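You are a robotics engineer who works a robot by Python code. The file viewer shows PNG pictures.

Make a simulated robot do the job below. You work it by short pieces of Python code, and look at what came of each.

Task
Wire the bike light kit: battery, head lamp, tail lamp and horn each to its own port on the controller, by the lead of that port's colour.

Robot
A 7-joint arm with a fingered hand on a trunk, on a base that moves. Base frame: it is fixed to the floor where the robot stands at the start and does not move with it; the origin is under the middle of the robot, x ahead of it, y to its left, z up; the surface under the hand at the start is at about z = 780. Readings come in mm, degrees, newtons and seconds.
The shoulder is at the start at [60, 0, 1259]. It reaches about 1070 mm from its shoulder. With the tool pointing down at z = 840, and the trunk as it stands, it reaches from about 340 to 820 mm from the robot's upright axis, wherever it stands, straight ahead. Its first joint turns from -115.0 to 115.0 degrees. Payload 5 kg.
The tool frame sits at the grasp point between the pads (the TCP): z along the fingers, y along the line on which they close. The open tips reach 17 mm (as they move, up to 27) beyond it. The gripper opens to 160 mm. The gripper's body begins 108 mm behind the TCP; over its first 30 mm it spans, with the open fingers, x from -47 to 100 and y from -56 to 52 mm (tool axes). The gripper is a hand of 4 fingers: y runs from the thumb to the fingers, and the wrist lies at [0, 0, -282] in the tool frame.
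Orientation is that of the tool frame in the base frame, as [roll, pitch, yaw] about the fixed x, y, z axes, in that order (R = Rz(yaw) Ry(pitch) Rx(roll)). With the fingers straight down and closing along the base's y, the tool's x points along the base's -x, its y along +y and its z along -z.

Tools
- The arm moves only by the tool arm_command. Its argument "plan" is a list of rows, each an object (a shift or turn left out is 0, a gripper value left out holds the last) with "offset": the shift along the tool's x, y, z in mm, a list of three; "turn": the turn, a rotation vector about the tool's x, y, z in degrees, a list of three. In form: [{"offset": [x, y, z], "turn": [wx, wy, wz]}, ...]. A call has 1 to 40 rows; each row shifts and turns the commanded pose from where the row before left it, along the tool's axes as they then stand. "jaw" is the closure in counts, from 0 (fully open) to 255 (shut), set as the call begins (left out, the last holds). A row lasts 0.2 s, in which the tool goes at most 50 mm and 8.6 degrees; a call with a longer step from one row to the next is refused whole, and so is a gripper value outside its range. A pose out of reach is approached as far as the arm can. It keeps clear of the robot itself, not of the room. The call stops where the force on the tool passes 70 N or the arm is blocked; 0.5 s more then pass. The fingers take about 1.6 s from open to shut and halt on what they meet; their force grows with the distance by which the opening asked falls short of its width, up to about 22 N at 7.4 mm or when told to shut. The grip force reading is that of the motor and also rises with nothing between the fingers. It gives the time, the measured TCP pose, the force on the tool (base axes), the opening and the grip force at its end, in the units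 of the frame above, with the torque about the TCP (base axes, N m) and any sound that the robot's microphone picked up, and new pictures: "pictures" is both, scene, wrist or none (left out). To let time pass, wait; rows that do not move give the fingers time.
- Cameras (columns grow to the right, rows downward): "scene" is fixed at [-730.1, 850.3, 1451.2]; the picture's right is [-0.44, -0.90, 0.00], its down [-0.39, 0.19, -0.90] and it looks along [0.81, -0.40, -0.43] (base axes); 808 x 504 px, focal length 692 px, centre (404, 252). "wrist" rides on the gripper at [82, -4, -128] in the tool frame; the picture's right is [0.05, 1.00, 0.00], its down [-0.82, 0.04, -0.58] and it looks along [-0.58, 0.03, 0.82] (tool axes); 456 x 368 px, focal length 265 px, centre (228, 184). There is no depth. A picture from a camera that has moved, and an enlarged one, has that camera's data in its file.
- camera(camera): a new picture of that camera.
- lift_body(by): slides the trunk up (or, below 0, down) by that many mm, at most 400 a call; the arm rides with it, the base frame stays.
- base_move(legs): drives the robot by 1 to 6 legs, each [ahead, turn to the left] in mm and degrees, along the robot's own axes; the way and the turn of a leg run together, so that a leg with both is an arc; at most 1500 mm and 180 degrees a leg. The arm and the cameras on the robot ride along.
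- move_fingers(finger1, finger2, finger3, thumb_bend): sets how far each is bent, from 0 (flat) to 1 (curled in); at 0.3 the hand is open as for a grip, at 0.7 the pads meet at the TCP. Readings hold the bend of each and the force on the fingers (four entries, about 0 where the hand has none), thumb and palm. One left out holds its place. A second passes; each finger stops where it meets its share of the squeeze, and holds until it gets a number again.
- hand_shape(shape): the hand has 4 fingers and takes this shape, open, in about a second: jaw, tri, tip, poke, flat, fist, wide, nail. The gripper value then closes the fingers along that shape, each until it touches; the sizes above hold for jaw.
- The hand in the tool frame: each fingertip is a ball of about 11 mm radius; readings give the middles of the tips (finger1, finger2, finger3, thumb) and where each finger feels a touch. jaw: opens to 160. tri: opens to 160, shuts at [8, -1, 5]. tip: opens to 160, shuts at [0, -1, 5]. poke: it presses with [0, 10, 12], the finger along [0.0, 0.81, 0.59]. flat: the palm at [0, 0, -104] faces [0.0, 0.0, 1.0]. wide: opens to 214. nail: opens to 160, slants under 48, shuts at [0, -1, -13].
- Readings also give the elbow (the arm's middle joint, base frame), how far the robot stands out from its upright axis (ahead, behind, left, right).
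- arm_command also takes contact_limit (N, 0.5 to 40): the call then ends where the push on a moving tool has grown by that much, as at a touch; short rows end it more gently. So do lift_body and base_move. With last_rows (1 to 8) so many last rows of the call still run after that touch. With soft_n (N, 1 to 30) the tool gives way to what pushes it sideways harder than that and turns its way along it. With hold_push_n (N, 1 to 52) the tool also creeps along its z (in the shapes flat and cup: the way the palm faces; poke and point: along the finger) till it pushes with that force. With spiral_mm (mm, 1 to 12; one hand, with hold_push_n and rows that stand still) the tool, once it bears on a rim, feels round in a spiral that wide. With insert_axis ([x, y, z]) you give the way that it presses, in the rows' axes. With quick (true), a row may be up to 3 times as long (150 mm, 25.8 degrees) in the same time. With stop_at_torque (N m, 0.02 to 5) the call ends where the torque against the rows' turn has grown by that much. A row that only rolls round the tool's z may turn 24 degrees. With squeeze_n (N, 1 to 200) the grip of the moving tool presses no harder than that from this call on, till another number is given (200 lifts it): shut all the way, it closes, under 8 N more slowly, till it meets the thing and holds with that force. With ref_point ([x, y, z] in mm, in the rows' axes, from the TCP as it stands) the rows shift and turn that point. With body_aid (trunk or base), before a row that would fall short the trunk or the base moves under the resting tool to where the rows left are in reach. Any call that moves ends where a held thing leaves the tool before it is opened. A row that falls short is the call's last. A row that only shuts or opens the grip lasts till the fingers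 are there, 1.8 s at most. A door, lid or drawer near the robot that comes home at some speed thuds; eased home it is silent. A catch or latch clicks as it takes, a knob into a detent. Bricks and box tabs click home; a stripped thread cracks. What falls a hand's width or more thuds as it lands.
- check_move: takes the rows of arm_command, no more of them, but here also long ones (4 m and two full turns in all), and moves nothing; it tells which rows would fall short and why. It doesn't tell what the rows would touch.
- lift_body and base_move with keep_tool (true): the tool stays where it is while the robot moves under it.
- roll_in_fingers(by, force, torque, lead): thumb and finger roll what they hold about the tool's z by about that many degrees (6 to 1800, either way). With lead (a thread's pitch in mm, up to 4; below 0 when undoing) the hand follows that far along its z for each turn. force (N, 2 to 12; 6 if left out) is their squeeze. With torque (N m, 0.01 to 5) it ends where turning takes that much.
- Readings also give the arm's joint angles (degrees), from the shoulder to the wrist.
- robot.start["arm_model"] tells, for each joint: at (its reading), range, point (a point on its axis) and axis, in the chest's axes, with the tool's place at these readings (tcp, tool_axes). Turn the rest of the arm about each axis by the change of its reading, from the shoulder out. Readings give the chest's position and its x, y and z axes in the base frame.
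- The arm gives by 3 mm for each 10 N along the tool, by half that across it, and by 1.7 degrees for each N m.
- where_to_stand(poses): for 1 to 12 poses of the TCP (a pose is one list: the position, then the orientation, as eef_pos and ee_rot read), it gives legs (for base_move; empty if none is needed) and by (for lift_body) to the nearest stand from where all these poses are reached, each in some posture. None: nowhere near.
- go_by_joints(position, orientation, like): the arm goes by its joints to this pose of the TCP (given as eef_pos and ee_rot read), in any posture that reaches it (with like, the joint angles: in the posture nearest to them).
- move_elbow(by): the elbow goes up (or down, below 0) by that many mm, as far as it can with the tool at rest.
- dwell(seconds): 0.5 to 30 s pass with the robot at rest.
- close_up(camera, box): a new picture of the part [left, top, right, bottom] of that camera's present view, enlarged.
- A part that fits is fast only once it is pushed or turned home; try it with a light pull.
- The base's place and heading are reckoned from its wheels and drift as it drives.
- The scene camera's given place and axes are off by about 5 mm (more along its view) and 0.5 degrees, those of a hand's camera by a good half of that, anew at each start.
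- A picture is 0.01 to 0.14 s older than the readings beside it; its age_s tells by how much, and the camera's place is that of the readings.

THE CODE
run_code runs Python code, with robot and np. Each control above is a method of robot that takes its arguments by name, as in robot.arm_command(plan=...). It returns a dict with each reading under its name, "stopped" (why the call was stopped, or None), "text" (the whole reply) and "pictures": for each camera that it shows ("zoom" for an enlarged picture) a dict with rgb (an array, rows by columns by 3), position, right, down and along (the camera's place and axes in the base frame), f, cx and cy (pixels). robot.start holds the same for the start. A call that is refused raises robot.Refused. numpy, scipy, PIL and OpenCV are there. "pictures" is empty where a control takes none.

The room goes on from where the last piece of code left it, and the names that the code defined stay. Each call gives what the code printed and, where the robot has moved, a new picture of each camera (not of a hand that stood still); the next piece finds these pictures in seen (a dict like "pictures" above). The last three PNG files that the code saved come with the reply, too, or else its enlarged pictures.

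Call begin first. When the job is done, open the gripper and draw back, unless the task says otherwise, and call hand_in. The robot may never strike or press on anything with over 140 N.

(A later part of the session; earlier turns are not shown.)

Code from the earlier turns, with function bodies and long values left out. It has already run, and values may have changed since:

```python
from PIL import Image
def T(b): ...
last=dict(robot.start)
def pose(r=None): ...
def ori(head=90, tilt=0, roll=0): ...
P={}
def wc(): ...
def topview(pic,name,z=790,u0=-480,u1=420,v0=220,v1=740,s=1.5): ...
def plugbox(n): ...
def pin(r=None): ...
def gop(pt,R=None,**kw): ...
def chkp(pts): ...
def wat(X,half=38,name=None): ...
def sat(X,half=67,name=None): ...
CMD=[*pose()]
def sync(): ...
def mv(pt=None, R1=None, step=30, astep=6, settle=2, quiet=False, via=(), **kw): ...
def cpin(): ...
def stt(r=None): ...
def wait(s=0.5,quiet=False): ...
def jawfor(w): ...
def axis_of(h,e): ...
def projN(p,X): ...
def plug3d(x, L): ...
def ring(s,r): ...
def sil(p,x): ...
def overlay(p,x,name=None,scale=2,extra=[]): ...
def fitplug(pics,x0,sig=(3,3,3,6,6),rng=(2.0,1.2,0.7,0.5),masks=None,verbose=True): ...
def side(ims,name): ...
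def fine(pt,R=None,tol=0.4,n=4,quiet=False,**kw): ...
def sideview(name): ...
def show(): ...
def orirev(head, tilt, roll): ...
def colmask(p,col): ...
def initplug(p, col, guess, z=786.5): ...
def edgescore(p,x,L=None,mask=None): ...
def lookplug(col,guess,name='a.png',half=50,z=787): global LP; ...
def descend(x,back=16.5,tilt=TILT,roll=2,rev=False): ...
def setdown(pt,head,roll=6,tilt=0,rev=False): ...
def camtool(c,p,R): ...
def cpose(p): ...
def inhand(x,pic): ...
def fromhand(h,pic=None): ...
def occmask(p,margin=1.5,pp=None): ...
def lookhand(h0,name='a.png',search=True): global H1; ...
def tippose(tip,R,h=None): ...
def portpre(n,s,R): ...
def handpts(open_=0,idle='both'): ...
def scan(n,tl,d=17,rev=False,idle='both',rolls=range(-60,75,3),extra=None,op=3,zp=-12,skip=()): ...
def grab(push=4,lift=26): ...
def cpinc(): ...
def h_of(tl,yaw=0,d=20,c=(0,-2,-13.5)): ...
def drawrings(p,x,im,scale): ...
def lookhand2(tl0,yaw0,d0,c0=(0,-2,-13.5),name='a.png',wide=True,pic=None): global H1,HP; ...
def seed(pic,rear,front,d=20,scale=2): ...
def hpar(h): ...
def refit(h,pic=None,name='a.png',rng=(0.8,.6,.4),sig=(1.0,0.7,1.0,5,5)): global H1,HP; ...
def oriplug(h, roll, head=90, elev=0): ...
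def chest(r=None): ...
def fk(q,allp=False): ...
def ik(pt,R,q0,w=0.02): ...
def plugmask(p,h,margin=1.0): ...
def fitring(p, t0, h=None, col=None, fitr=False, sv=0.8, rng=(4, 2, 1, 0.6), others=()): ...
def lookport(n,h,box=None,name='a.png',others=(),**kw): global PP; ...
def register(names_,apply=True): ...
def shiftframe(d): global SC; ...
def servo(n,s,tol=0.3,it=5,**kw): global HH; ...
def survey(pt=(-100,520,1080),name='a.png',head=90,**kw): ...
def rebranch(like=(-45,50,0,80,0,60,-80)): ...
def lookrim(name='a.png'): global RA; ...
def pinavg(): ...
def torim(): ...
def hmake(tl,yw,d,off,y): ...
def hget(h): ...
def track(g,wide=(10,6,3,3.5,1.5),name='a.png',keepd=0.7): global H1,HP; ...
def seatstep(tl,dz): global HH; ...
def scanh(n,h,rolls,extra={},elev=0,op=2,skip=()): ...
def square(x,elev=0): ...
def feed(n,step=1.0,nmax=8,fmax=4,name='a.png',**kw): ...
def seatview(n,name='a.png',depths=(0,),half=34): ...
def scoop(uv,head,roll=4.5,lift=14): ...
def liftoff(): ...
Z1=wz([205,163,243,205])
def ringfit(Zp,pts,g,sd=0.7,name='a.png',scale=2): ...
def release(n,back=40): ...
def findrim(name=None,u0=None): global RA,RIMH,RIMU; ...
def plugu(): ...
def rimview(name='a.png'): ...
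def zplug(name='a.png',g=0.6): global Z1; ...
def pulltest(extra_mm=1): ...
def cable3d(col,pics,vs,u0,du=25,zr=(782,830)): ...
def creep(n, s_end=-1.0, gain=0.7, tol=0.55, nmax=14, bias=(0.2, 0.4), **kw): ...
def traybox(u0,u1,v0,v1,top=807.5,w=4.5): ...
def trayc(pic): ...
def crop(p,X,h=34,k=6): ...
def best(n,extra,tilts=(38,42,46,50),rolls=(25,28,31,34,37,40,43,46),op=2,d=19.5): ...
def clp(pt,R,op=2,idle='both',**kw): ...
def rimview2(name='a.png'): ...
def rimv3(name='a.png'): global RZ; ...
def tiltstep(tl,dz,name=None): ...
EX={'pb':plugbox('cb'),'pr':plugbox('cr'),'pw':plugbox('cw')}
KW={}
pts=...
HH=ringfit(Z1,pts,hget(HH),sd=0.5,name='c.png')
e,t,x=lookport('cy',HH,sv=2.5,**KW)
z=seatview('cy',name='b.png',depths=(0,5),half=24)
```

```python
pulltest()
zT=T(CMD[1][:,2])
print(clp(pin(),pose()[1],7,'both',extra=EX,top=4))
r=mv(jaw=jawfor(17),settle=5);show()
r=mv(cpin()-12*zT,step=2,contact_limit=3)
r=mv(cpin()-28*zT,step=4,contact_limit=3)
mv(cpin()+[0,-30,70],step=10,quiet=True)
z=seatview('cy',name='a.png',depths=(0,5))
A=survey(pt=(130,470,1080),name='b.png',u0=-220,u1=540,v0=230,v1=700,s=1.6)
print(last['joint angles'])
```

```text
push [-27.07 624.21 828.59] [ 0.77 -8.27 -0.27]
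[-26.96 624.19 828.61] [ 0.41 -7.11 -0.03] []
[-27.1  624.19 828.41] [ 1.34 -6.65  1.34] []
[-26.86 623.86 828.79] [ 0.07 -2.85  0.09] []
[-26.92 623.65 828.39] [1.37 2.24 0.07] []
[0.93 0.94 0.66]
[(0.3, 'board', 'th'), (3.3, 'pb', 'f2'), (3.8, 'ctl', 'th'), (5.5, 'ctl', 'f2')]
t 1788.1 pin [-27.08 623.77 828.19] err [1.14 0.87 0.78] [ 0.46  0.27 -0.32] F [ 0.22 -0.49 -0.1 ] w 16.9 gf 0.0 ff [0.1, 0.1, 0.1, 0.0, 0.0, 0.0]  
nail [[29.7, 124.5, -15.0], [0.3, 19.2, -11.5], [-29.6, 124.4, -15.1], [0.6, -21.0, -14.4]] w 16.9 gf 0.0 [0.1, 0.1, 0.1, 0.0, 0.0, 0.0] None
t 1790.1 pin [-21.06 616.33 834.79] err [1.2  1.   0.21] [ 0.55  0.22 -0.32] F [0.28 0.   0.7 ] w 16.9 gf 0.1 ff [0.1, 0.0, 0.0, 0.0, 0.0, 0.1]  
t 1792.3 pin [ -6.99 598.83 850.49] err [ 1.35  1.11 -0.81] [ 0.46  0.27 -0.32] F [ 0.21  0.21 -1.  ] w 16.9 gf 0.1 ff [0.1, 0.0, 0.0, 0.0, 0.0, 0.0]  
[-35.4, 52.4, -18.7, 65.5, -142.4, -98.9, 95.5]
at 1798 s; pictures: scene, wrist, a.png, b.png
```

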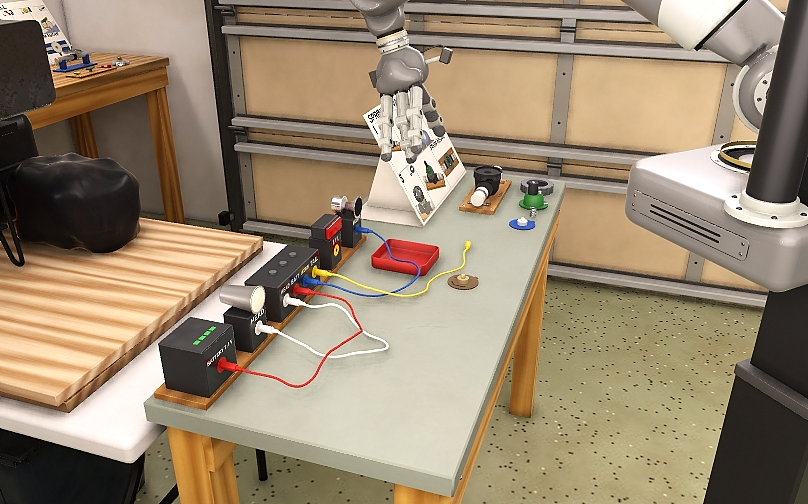

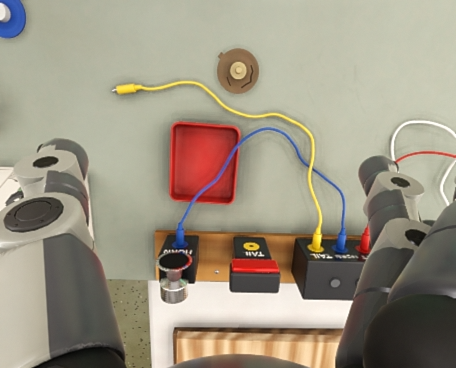

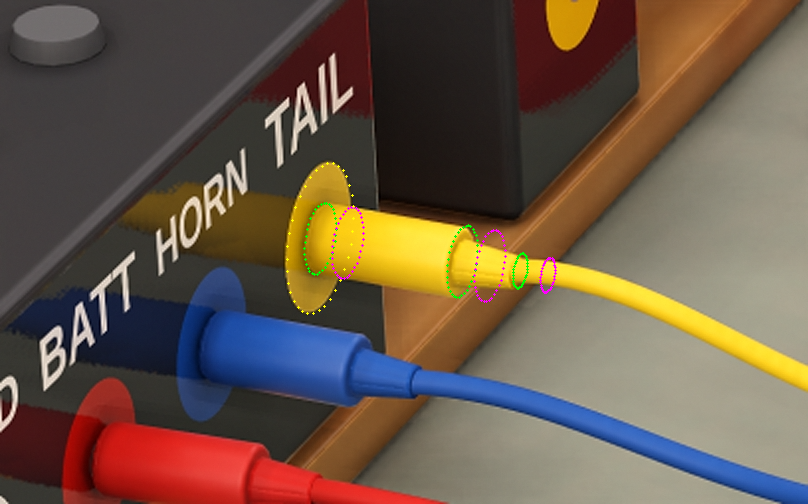

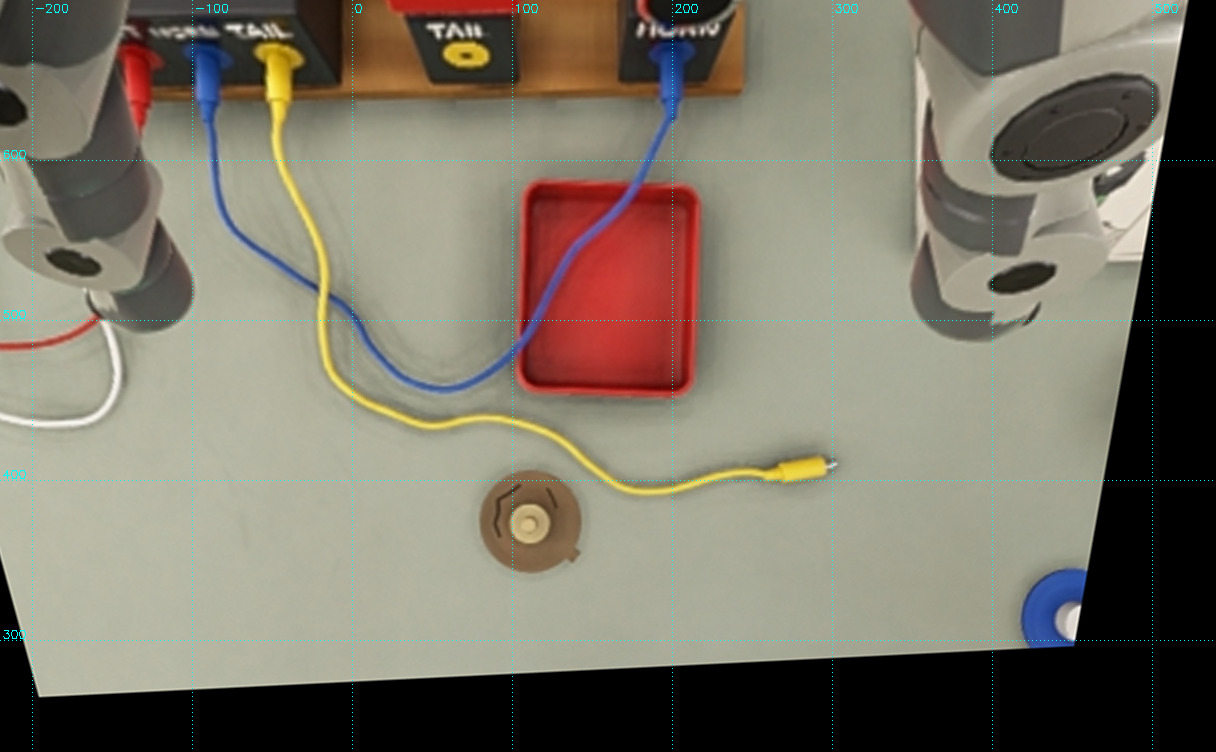

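```python
topview(A,'b.png',z=807,u0=60,u1=260,v0=420,v1=620,s=4)
PIN=np.array([0,-1.5,-7.])
h=hmake(41,0,19,-1,-0.5);Rdy=oriplug(h,32)
Rp=ori(8,0,0.5)
path=[([230,430,940],ori(45,0,0)),([276,406,840],Rp),([276,406,787],Rp),([276,406,840],Rp),([180,460,850],ori(45,0,0)),([108,540,840],ori(88,2,3)),([108,540,810],ori(88,42,7)),([80,550,860],Rdy),([80,625,831],Rdy)]
r=chkp(path)
print(clp([276,406,787],Rp,12,'both',top=6))
if 'every row' in r['text']:
    mv([276,406,880],Rp,via=[([230,430,960],ori(45,0,0))],jaw=jawfor(24),step=30,astep=7,quiet=True);sync()
    mv([276,406,836],Rp,step=15,quiet=True);wait(0.5,True)
    x=lookplug('y',[281,407,8]);print(x)
```

```text
15 every row is in reach

[(-14.7, 'table', 'f1'), (-14.7, 'table', 'f3'), (1.7, 'table', 'f2'), (1.8, 'table', 'th'), (5.8, 'tray', 'f1'), (44.3, 'tray', 'f2')]
init [293.76 411.71 787.    10.     0.  ] (np.float64(7.155315245587312), array([293.26, 411.62, 787.  ,  10.  ,   0.  ]))
fit [293.38 411.68 786.41  10.03  -0.92] med resid mm [0.08]
[293.38 411.68 786.41  10.03  -0.92]
at 1804 s; pictures: scene, wrist, b.png, a.png
```

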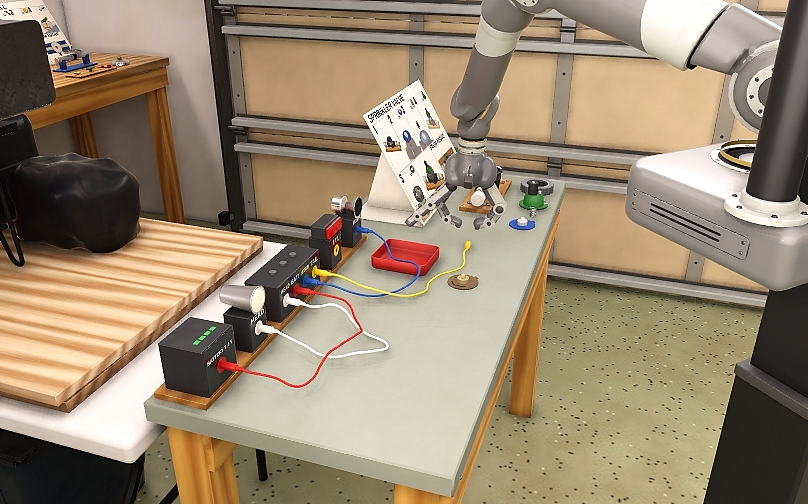

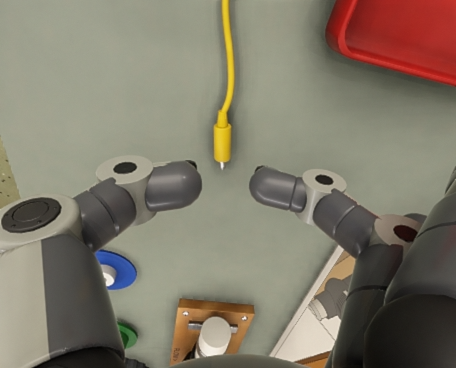

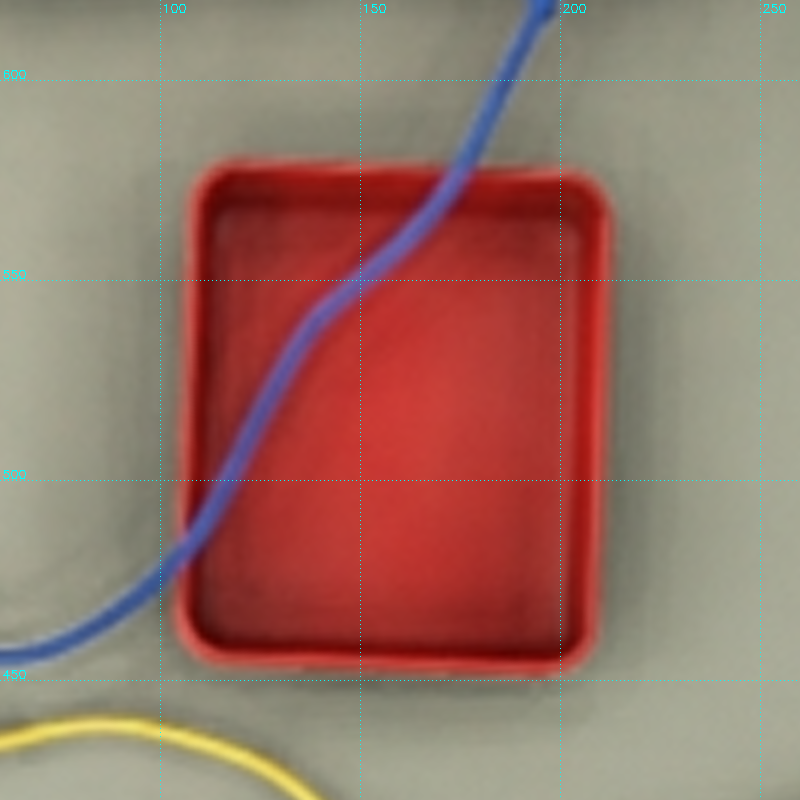

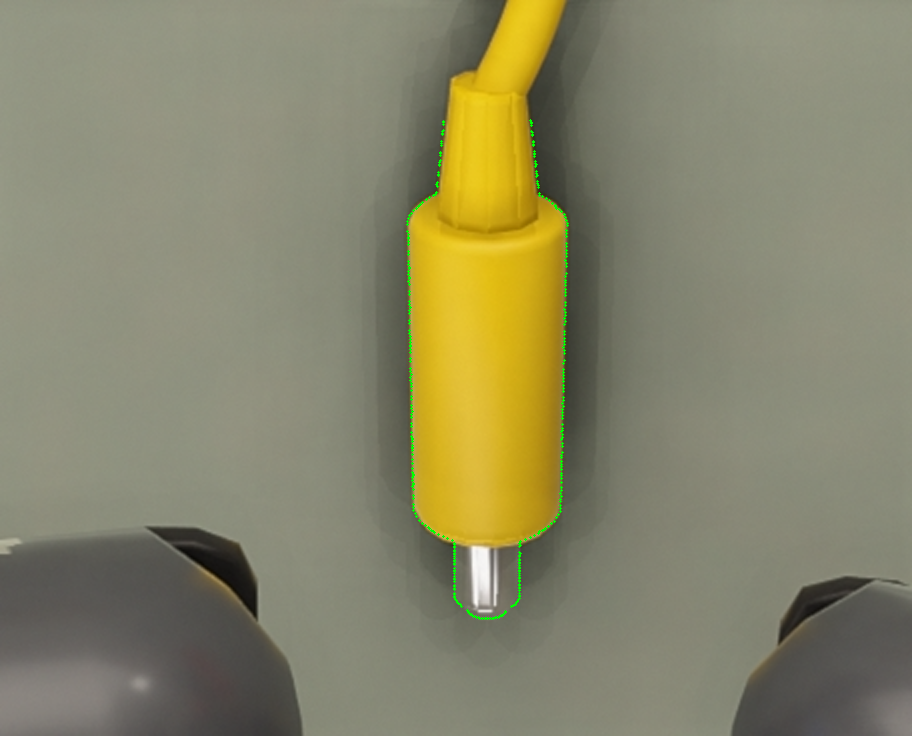

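```python
a=T(axis_of(x[3],0));g=x[:3]-18*a
x3=x.copy();x3[3]=7.5;x3[:3]=g+18*T(axis_of(7.5,0))
descend(x3,back=18.0,tilt=0,roll=0.5)
x2=lookplug('y',[281,409,10],name='a.png');print(inhand(x2,LP))
z=sat([240,480,790],60);Image.fromarray(z['rgb']).save('b.png')
```

```text
t 1809.4 pin [277.14 406.77 784.99] err [0. 0. 0.] [0. 0. 0.] F [-0.15  0.85  0.9 ] w 24.6 gf 0.0 ff [0.1, 0.0, 0.1, 0.1, 1.1, 0.0] STOP: stopped in row 11: the force on the tool changed by as much as was asked; the commanded pose now lies on the row's line, as far along as the tool got {'touch': [None, None, None, [1.1, -25.3, -2.5]]}
off target [ 1.5  -1.82]
nail [[30.2, 125.4, -15.6], [0.0, 23.9, -12.6], [-29.8, 124.9, -15.3], [-0.4, -24.8, -13.9]] w 24.6 gf 0.0 [0.1, 0.0, 0.1, 0.1, 1.1, 0.0] [None, None, None, [1.1, -25.3, -2.5]]
init [295.26 411.46 787.    10.     0.  ] (np.float64(7.6695281379290625), array([293.78, 411.19, 787.  ,  10.  ,   0.  ]))
fit [293.92 411.2  786.89   9.91  -0.89] med resid mm [0.03]
(array([-18.62,   0.05,  -8.48]), array([-1.  ,  0.05,  0.02]))
at 1809 s; pictures: scene, wrist, a.png, b.png
```

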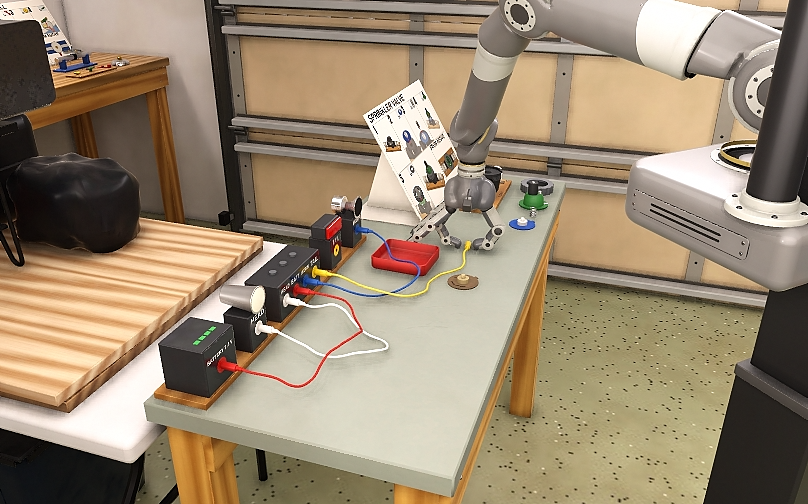

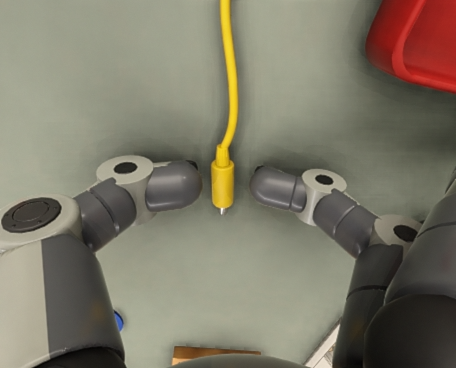

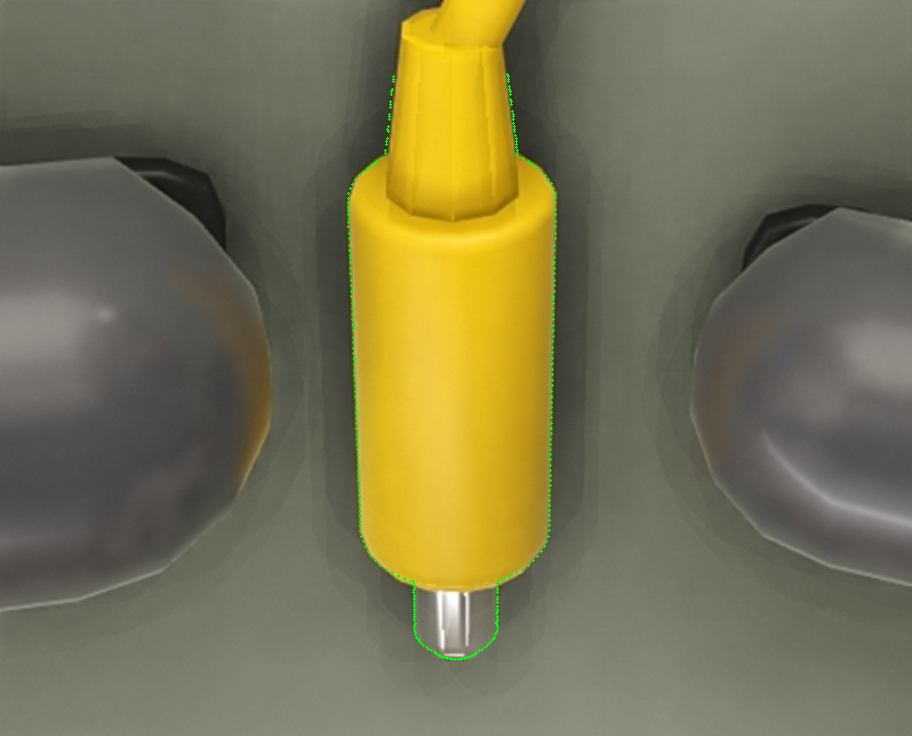

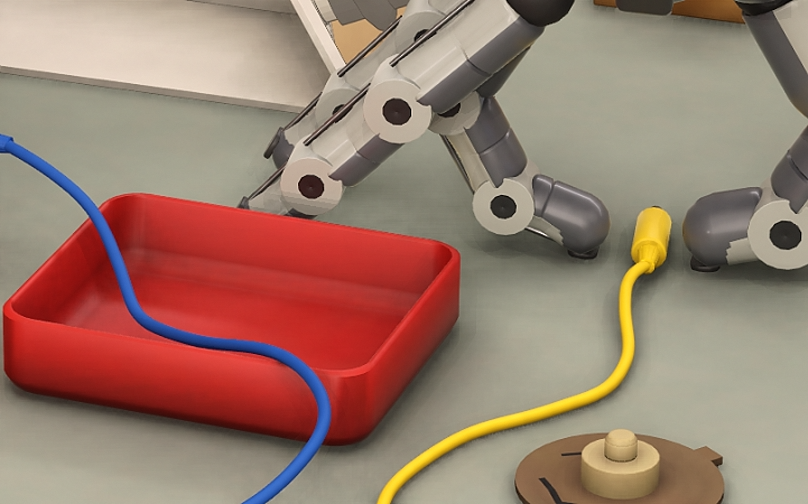

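```python
grab(lift=45)
HH=lookhand((np.array([-18,-1,-7.]),np.array([-1,0,0.])),name=None)
HH=track(hget(HH),wide=(4,3,1.5,1.5,1),name='b.png')
RIMH=87.9;RIMU=108.9
Rs=ori(RIMH,2,3)
if last['grip_width']>4:
    mv([RIMU,543,832],Rs,via=[([235,430,850],ori(15,0,1)),([160,485,852],ori(48,0,2)),([RIMU,535,850],Rs)],step=15,astep=6);show()
    rimview('a.png')
    z=sat([80,490,790],90);Image.fromarray(z['rgb']).save('c.png')
```

```text
nail [[30.2, 125.4, -15.6], [0.0, 23.9, -12.6], [-30.3, 125.6, -15.1], [-0.3, -24.4, -14.3]] w 24.4 gf 0.1 [0.1, 0.1, 0.0, 0.0, 4.1, 0.0] [None, None, None, [-0.2, -24.2, -1.3]]
nail [[30.4, 111.9, -4.8], [-0.2, 12.1, -12.6], [-29.6, 111.1, -4.6], [0.3, -17.5, -13.8]] w 6.0 gf 5.0 [3.6, 3.8, 3.4, 0.0, 3.6, 0.0] [[29.2, 112.0, 3.5], [-0.3, 3.7, -9.0], [-30.3, 111.7, 4.0], [0.7, -7.0, -9.9]]
nail [[29.9, 101.5, 0.9], [-0.2, 12.1, -12.6], [-29.8, 100.1, 2.4], [0.3, -17.5, -13.8]] w 5.9 gf 4.6 [0.0, 3.6, 0.0, 0.1, 3.7, 0.0] [None, [-0.2, 4.5, -8.9], None, [-0.5, -7.0, -10.6]]
in hand [-20.14  -1.36  -7.45] tip [-29.62  -1.7   -8.01] tilt -3.4 yaw -2.1
   tilt -0.6 yaw -2.0 d 18.5 off -6.3 y -0.7 tip [-29.05  -1.68  -7.8 ]
t 1822.0 pin [107.43 543.2  831.6 ] err [-1.51  0.22 -0.39] [0.21 0.29 0.08] F [ 0.14  0.14 -0.8 ] w 5.9 gf 4.9 ff [0.0, 3.7, 0.0, 0.1, 3.6, 0.0]  {'touch': [None, [0.2, 4.5, -8.2], None, [-0.7, -6.9, -9.7]]}
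nail [[29.9, 101.5, 0.9], [-0.2, 12.1, -12.6], [-29.8, 100.1, 2.4], [0.3, -17.5, -13.8]] w 5.9 gf 4.9 [0.0, 3.7, 0.0, 0.1, 3.6, 0.0] [None, [0.2, 4.5, -8.2], None, [-0.7, -6.9, -9.7]]
plug u [107.95 542.84 832.03]
at 1822 s; pictures: scene, wrist, b.png, a.png, c.png
```

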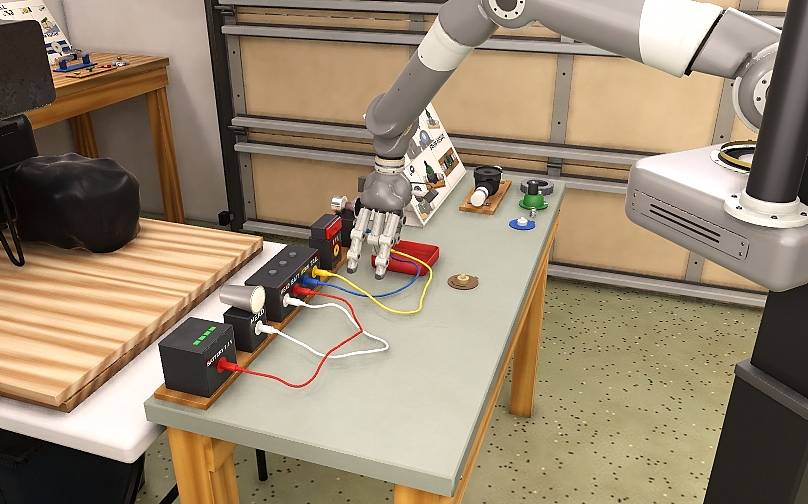

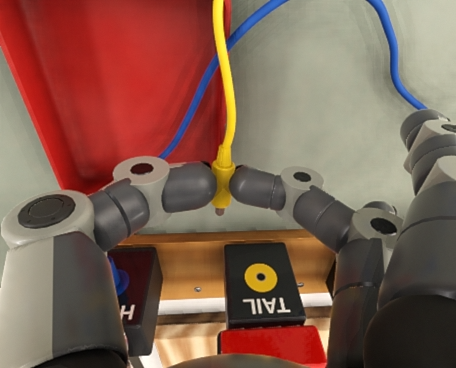

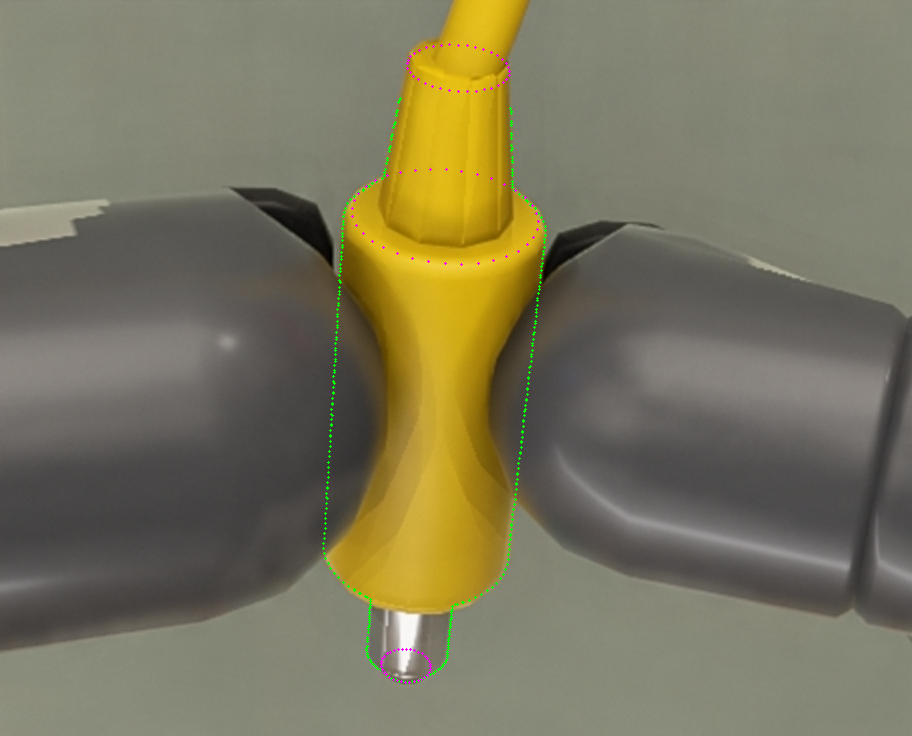

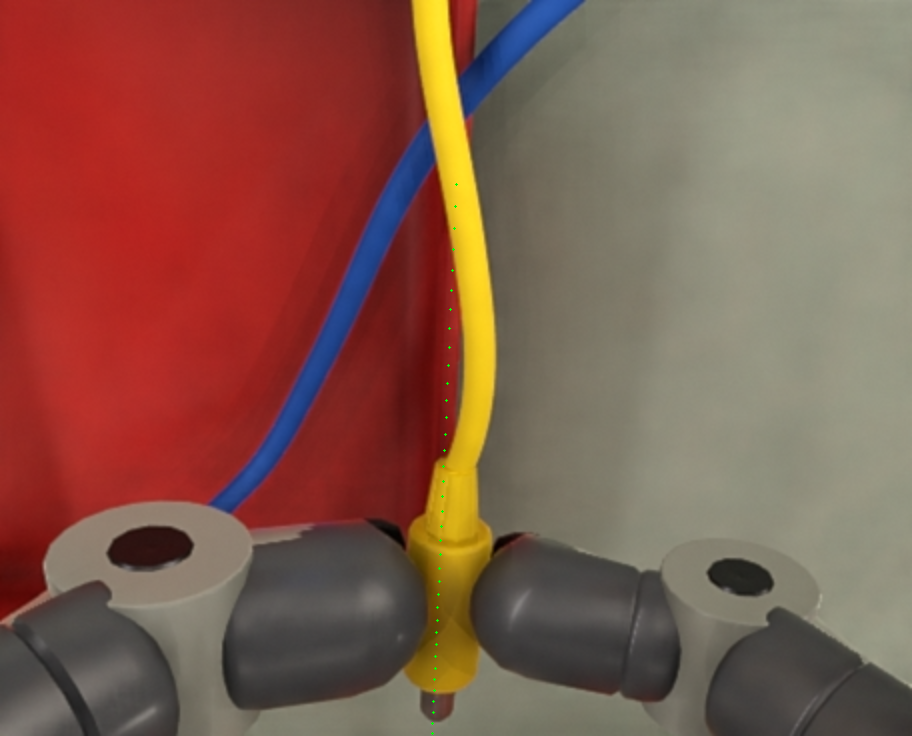

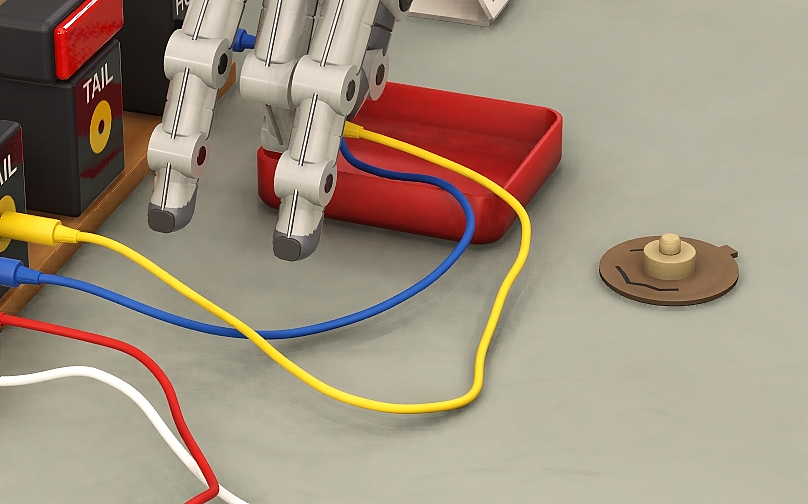

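```python
RH=89.3
mv(cpin()+[0,0,-12],ori(RH,2,3),step=3,quiet=True);rimview('b.png')
r=mv(cpin()+[0,0,-12],step=1,contact_limit=2.5,settle=0);show()
rimview()
```

```text
plug u [107.27 542.8  821.06]
t 1825.7 pin [108.43 543.41 813.  ] err [0. 0. 0.] [0. 0. 0.] F [-0.36  0.35  2.  ] w 5.8 gf 5.2 ff [0.0, 4.4, 0.0, 0.0, 4.4, 0.0] STOP: stopped in row 9: the force on the tool changed by as much as was asked; the commanded pose now lies on the row's line, as far along as the tool got {'touch': [None, [0.3, 4.2, -10.0], None, [0.0, -7.3, -10.7]]}
nail [[29.9, 101.5, 0.9], [-0.2, 12.1, -12.6], [-29.8, 100.1, 2.4], [0.3, -17.5, -13.8]] w 5.8 gf 5.2 [0.0, 4.4, 0.0, 0.0, 4.4, 0.0] [None, [0.3, 4.2, -10.0], None, [0.0, -7.3, -10.7]]
plug u [107.74 542.6  812.71]
at 1826 s; pictures: scene, wrist, b.png, a.png
```

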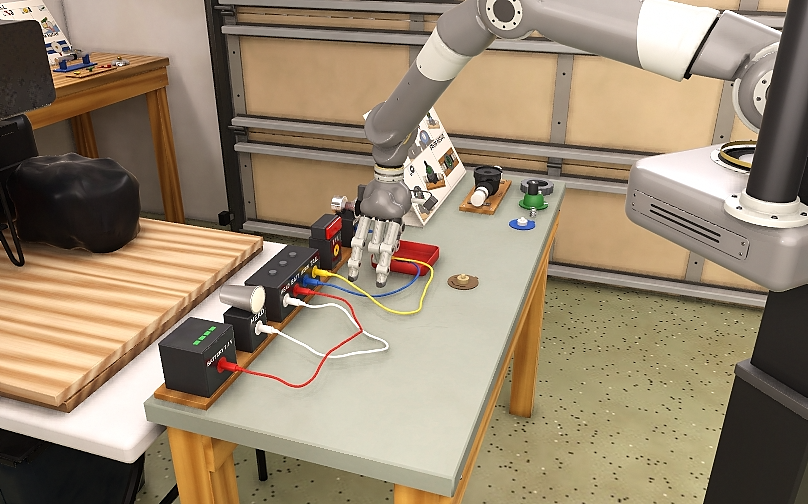

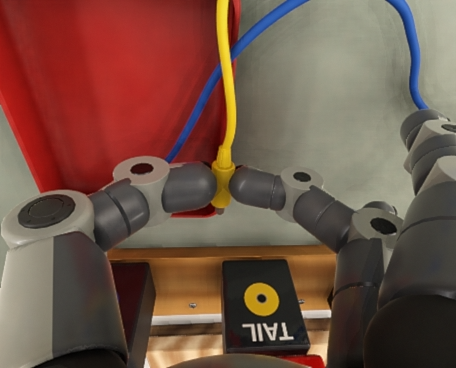

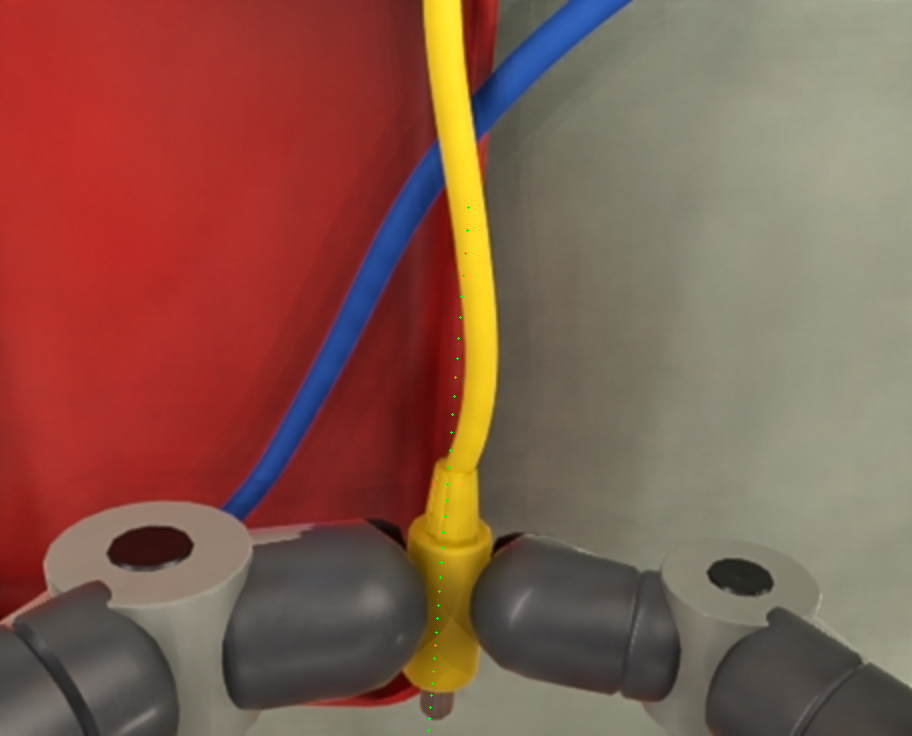

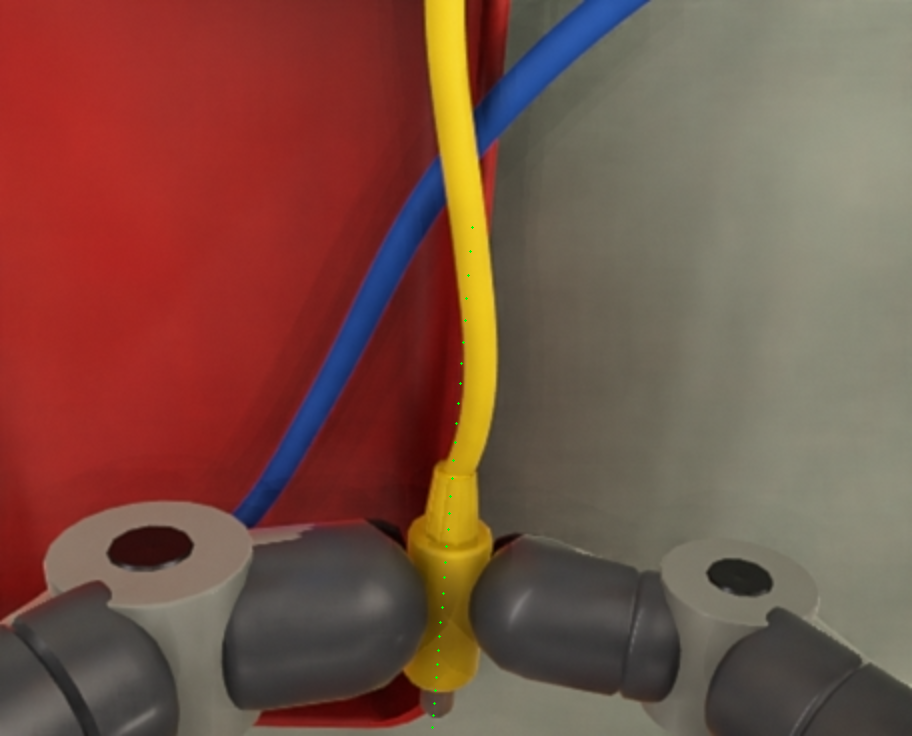

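```python
PIN=np.array([-0.5,-1.5,-13.5])
mv(squeeze_n=2)
tiltstep(12,-2.6);tiltstep(22,-1.2);tiltstep(31,-0.8,'b.png');tiltstep(38,-0.7,'a.png')
```

```text
t 1826.8 pin [108.87 543.6  819.6 ] err [ 0.07 -0.07  0.1 ] [0. 0. 0.] F [-1.33 -0.93  1.7 ] w 6.3 gf 2.4 ff [0.0, 2.7, 0.1, 0.0, 3.0, 0.1]  {'touch': [None, [-0.3, 4.0, -10.2], None, [0.1, -6.9, -10.1]]}
tl 12 F [ 0.37 -0.24  2.34] w 6.6 pin [108.44 543.27 819.35] cmd [108.8  543.67 816.9 ] touch [None, [1.6, 3.9, -10.4], None, [0.8, -7.4, -9.9]] [0.1, 2.7, 0.0, 0.0, 3.4, 0.0]
tl 22 F [ 0.1  -0.76  4.39] w 6.2 pin [108.37 543.59 818.79] cmd [108.8  543.67 815.7 ] touch [None, [1.0, 4.2, -9.3], None, [0.4, -7.3, -9.1]] [0.0, 3.7, 0.1, 0.0, 3.9, 0.0]
tl 31 F [ 0.87 -0.22  6.7 ] w 6.4 pin [108.22 543.38 817.58] cmd [108.8  543.67 814.9 ] touch [None, [1.0, 3.7, -10.0], None, [0.6, -6.9, -10.5]] [0.0, 4.5, 0.0, 0.1, 4.5, 0.0]
tl 38 F [0.2  0.68 4.45] w 6.3 pin [107.82 543.03 817.08] cmd [108.8  543.67 814.2 ] touch [None, [-0.2, 5.4, -9.2], None, [0.9, -7.3, -12.2]] [0.1, 3.9, 0.0, 0.0, 3.7, 0.0]
at 1834 s; pictures: scene, wrist, b.png, a.png
```

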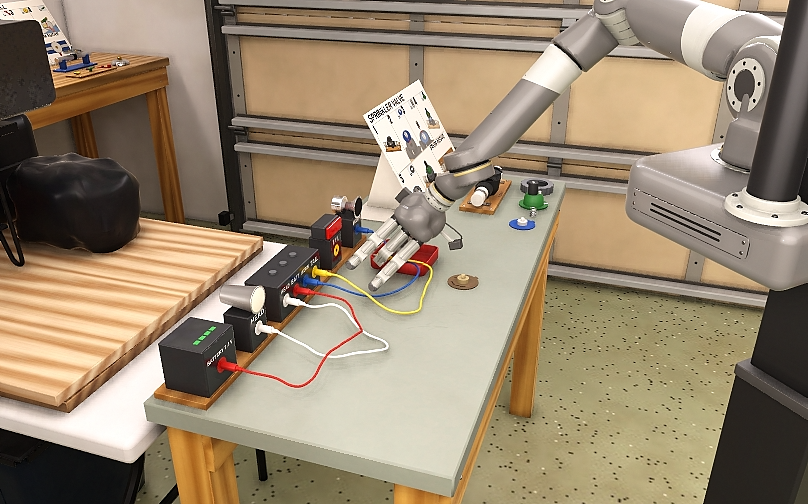

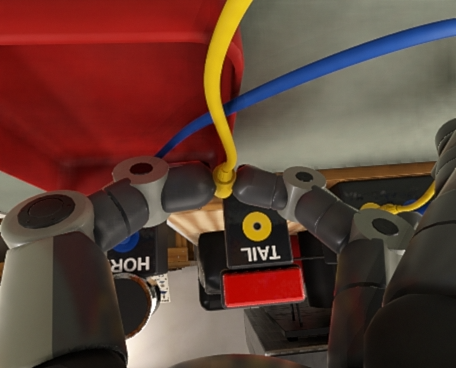

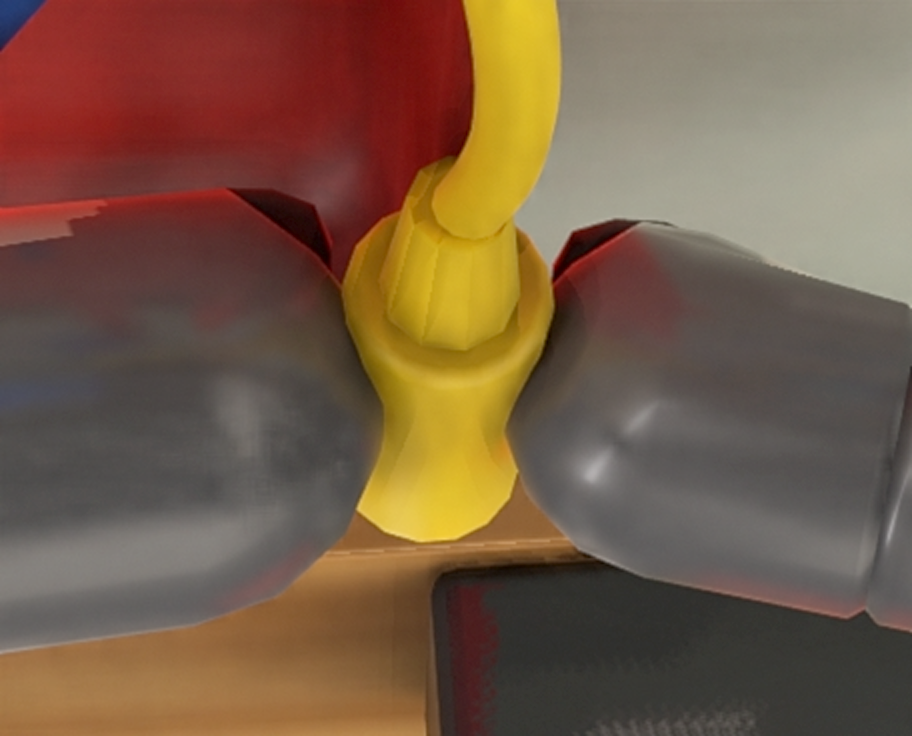

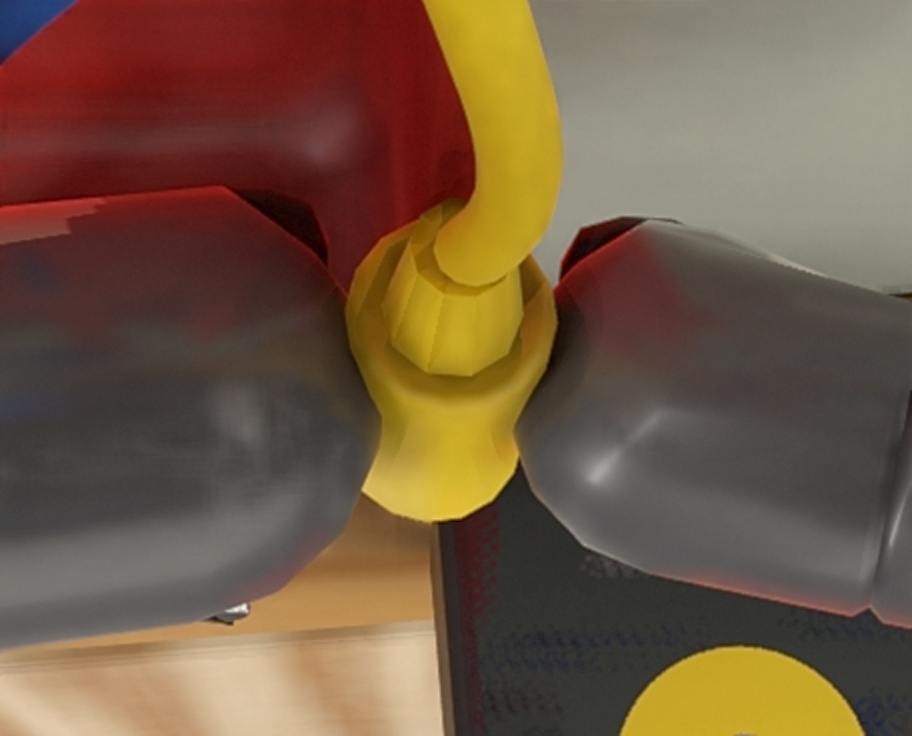

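```python
tiltstep(42.5,-1.3,'a.png')
```

```text
tl 42.5 F [0.17 0.67 1.59] w 5.7 pin [108.85 542.67 814.42] cmd [108.8  543.67 812.9 ] touch [None, [0.1, 5.3, -11.9], None, [-0.3, -7.0, -13.4]] [0.0, 2.7, 0.0, 0.0, 2.2, 0.1]
at 1835 s; pictures: scene, wrist, a.png
```

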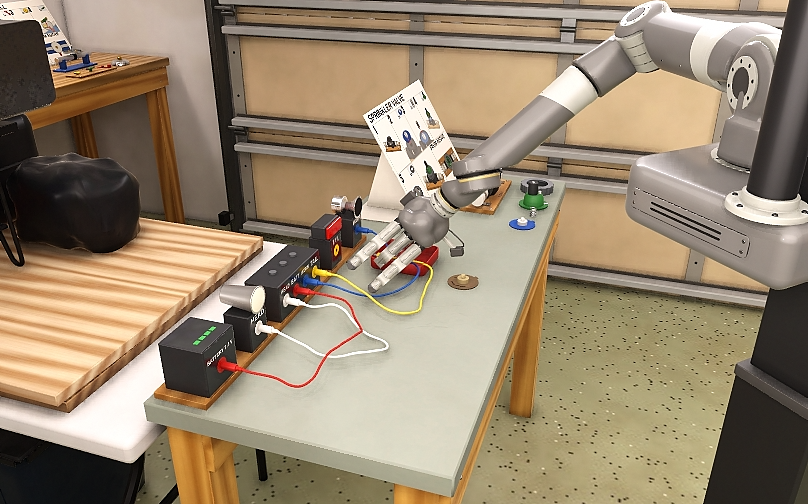

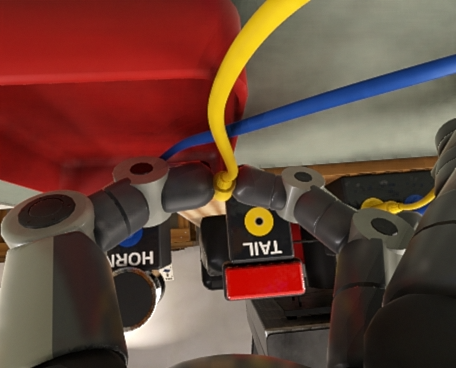

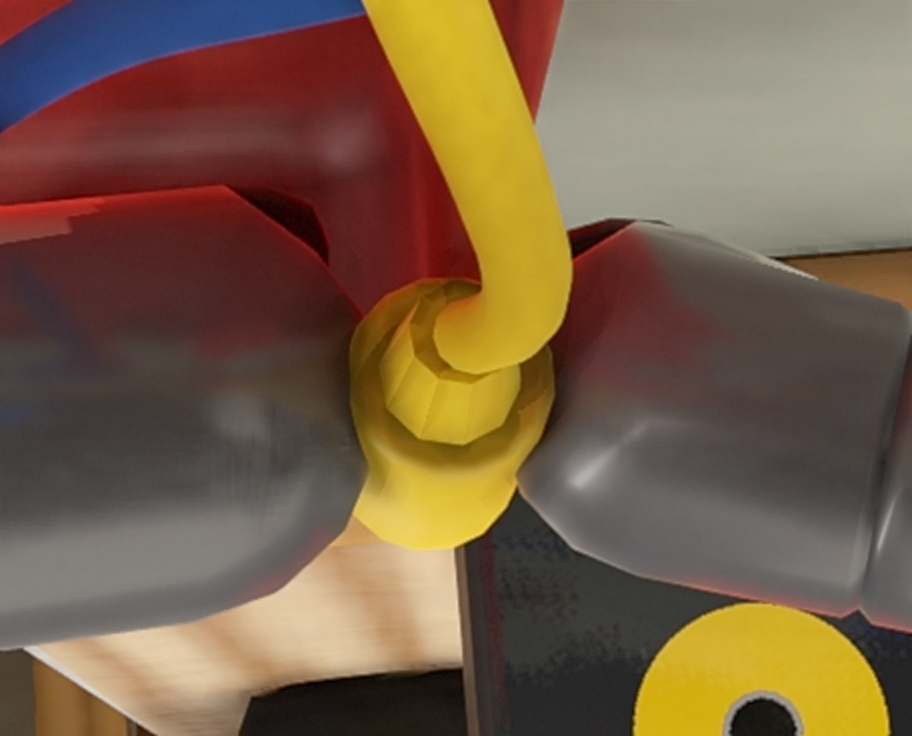

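```python
liftoff()
mv(cpin()+[-20,0,30])
HH=track([41,-2,19,1,-0.3],wide=(4,3,0.5,1.5,1),keepd=0.4,name='b.png')
zplug('a.png',g=0.8);show()
A=wc();topview(A,'c.png',z=807,u0=60,u1=220,v0=500,v1=640,s=5)
```

```text
nail [[30.8, 101.4, 1.3], [0.0, 12.2, -12.2], [-29.7, 101.3, 0.5], [0.2, -17.0, -13.7]] w 5.5 gf 5.0 [0.0, 4.5, 0.0, 0.1, 4.6, 0.1] [None, [-0.5, 3.6, -12.0], None, [0.7, -8.1, -13.1]]
nail [[30.1, 100.9, 0.6], [0.0, 12.2, -12.2], [-30.1, 100.6, 2.3], [0.2, -17.0, -13.7]] w 5.5 gf 5.2 [0.0, 4.6, 0.0, 0.1, 4.6, 0.0] [None, [-0.3, 4.5, -12.3], None, [0.6, -8.0, -13.3]]
nail [[30.0, 94.8, 3.7], [0.0, 12.2, -12.2], [-30.6, 95.4, 4.5], [0.2, -17.0, -13.7]] w 5.1 gf 9.2 [0.0, 7.7, 0.1, 0.0, 7.7, 0.1] [None, [0.2, 5.2, -13.2], None, [-0.3, -7.6, -14.3]]
nail [[30.0, 94.8, 3.7], [-0.1, 11.3, -12.0], [-29.7, 94.7, 5.4], [-0.5, -16.6, -14.6]] w 4.4 gf 21.6 [0.0, 19.0, 0.1, 0.0, 19.0, 0.0] [None, [0.4, 3.1, -13.8], None, [0.5, -7.4, -12.3]]
t 1840.8 pin [ 87.57 543.07 865.55] err [-1.16 -0.6   2.63] [-0.05 -0.33 -0.07] F [-0.    0.14 -0.8 ] w 4.4 gf 22.0 ff [0.1, 19.0, 0.0, 0.0, 19.0, 0.0]  {'touch': [None, [-0.5, 3.6, -13.6], None, [-0.5, -7.0, -13.0]]}
   tilt 41.1 yaw -2.0 d 19.8 off 1.8 y -0.3 tip [-24.22  -1.26   4.14]
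nail [[30.0, 94.8, 3.7], [-0.1, 11.3, -12.0], [-29.7, 94.7, 5.4], [-0.5, -16.6, -14.6]] w 4.4 gf 22.0 [0.1, 19.0, 0.0, 0.0, 19.0, 0.0] [None, [-0.5, 3.6, -13.6], None, [-0.5, -7.0, -13.0]]
at 1841 s; pictures: scene, wrist, b.png, a.png, c.png
```

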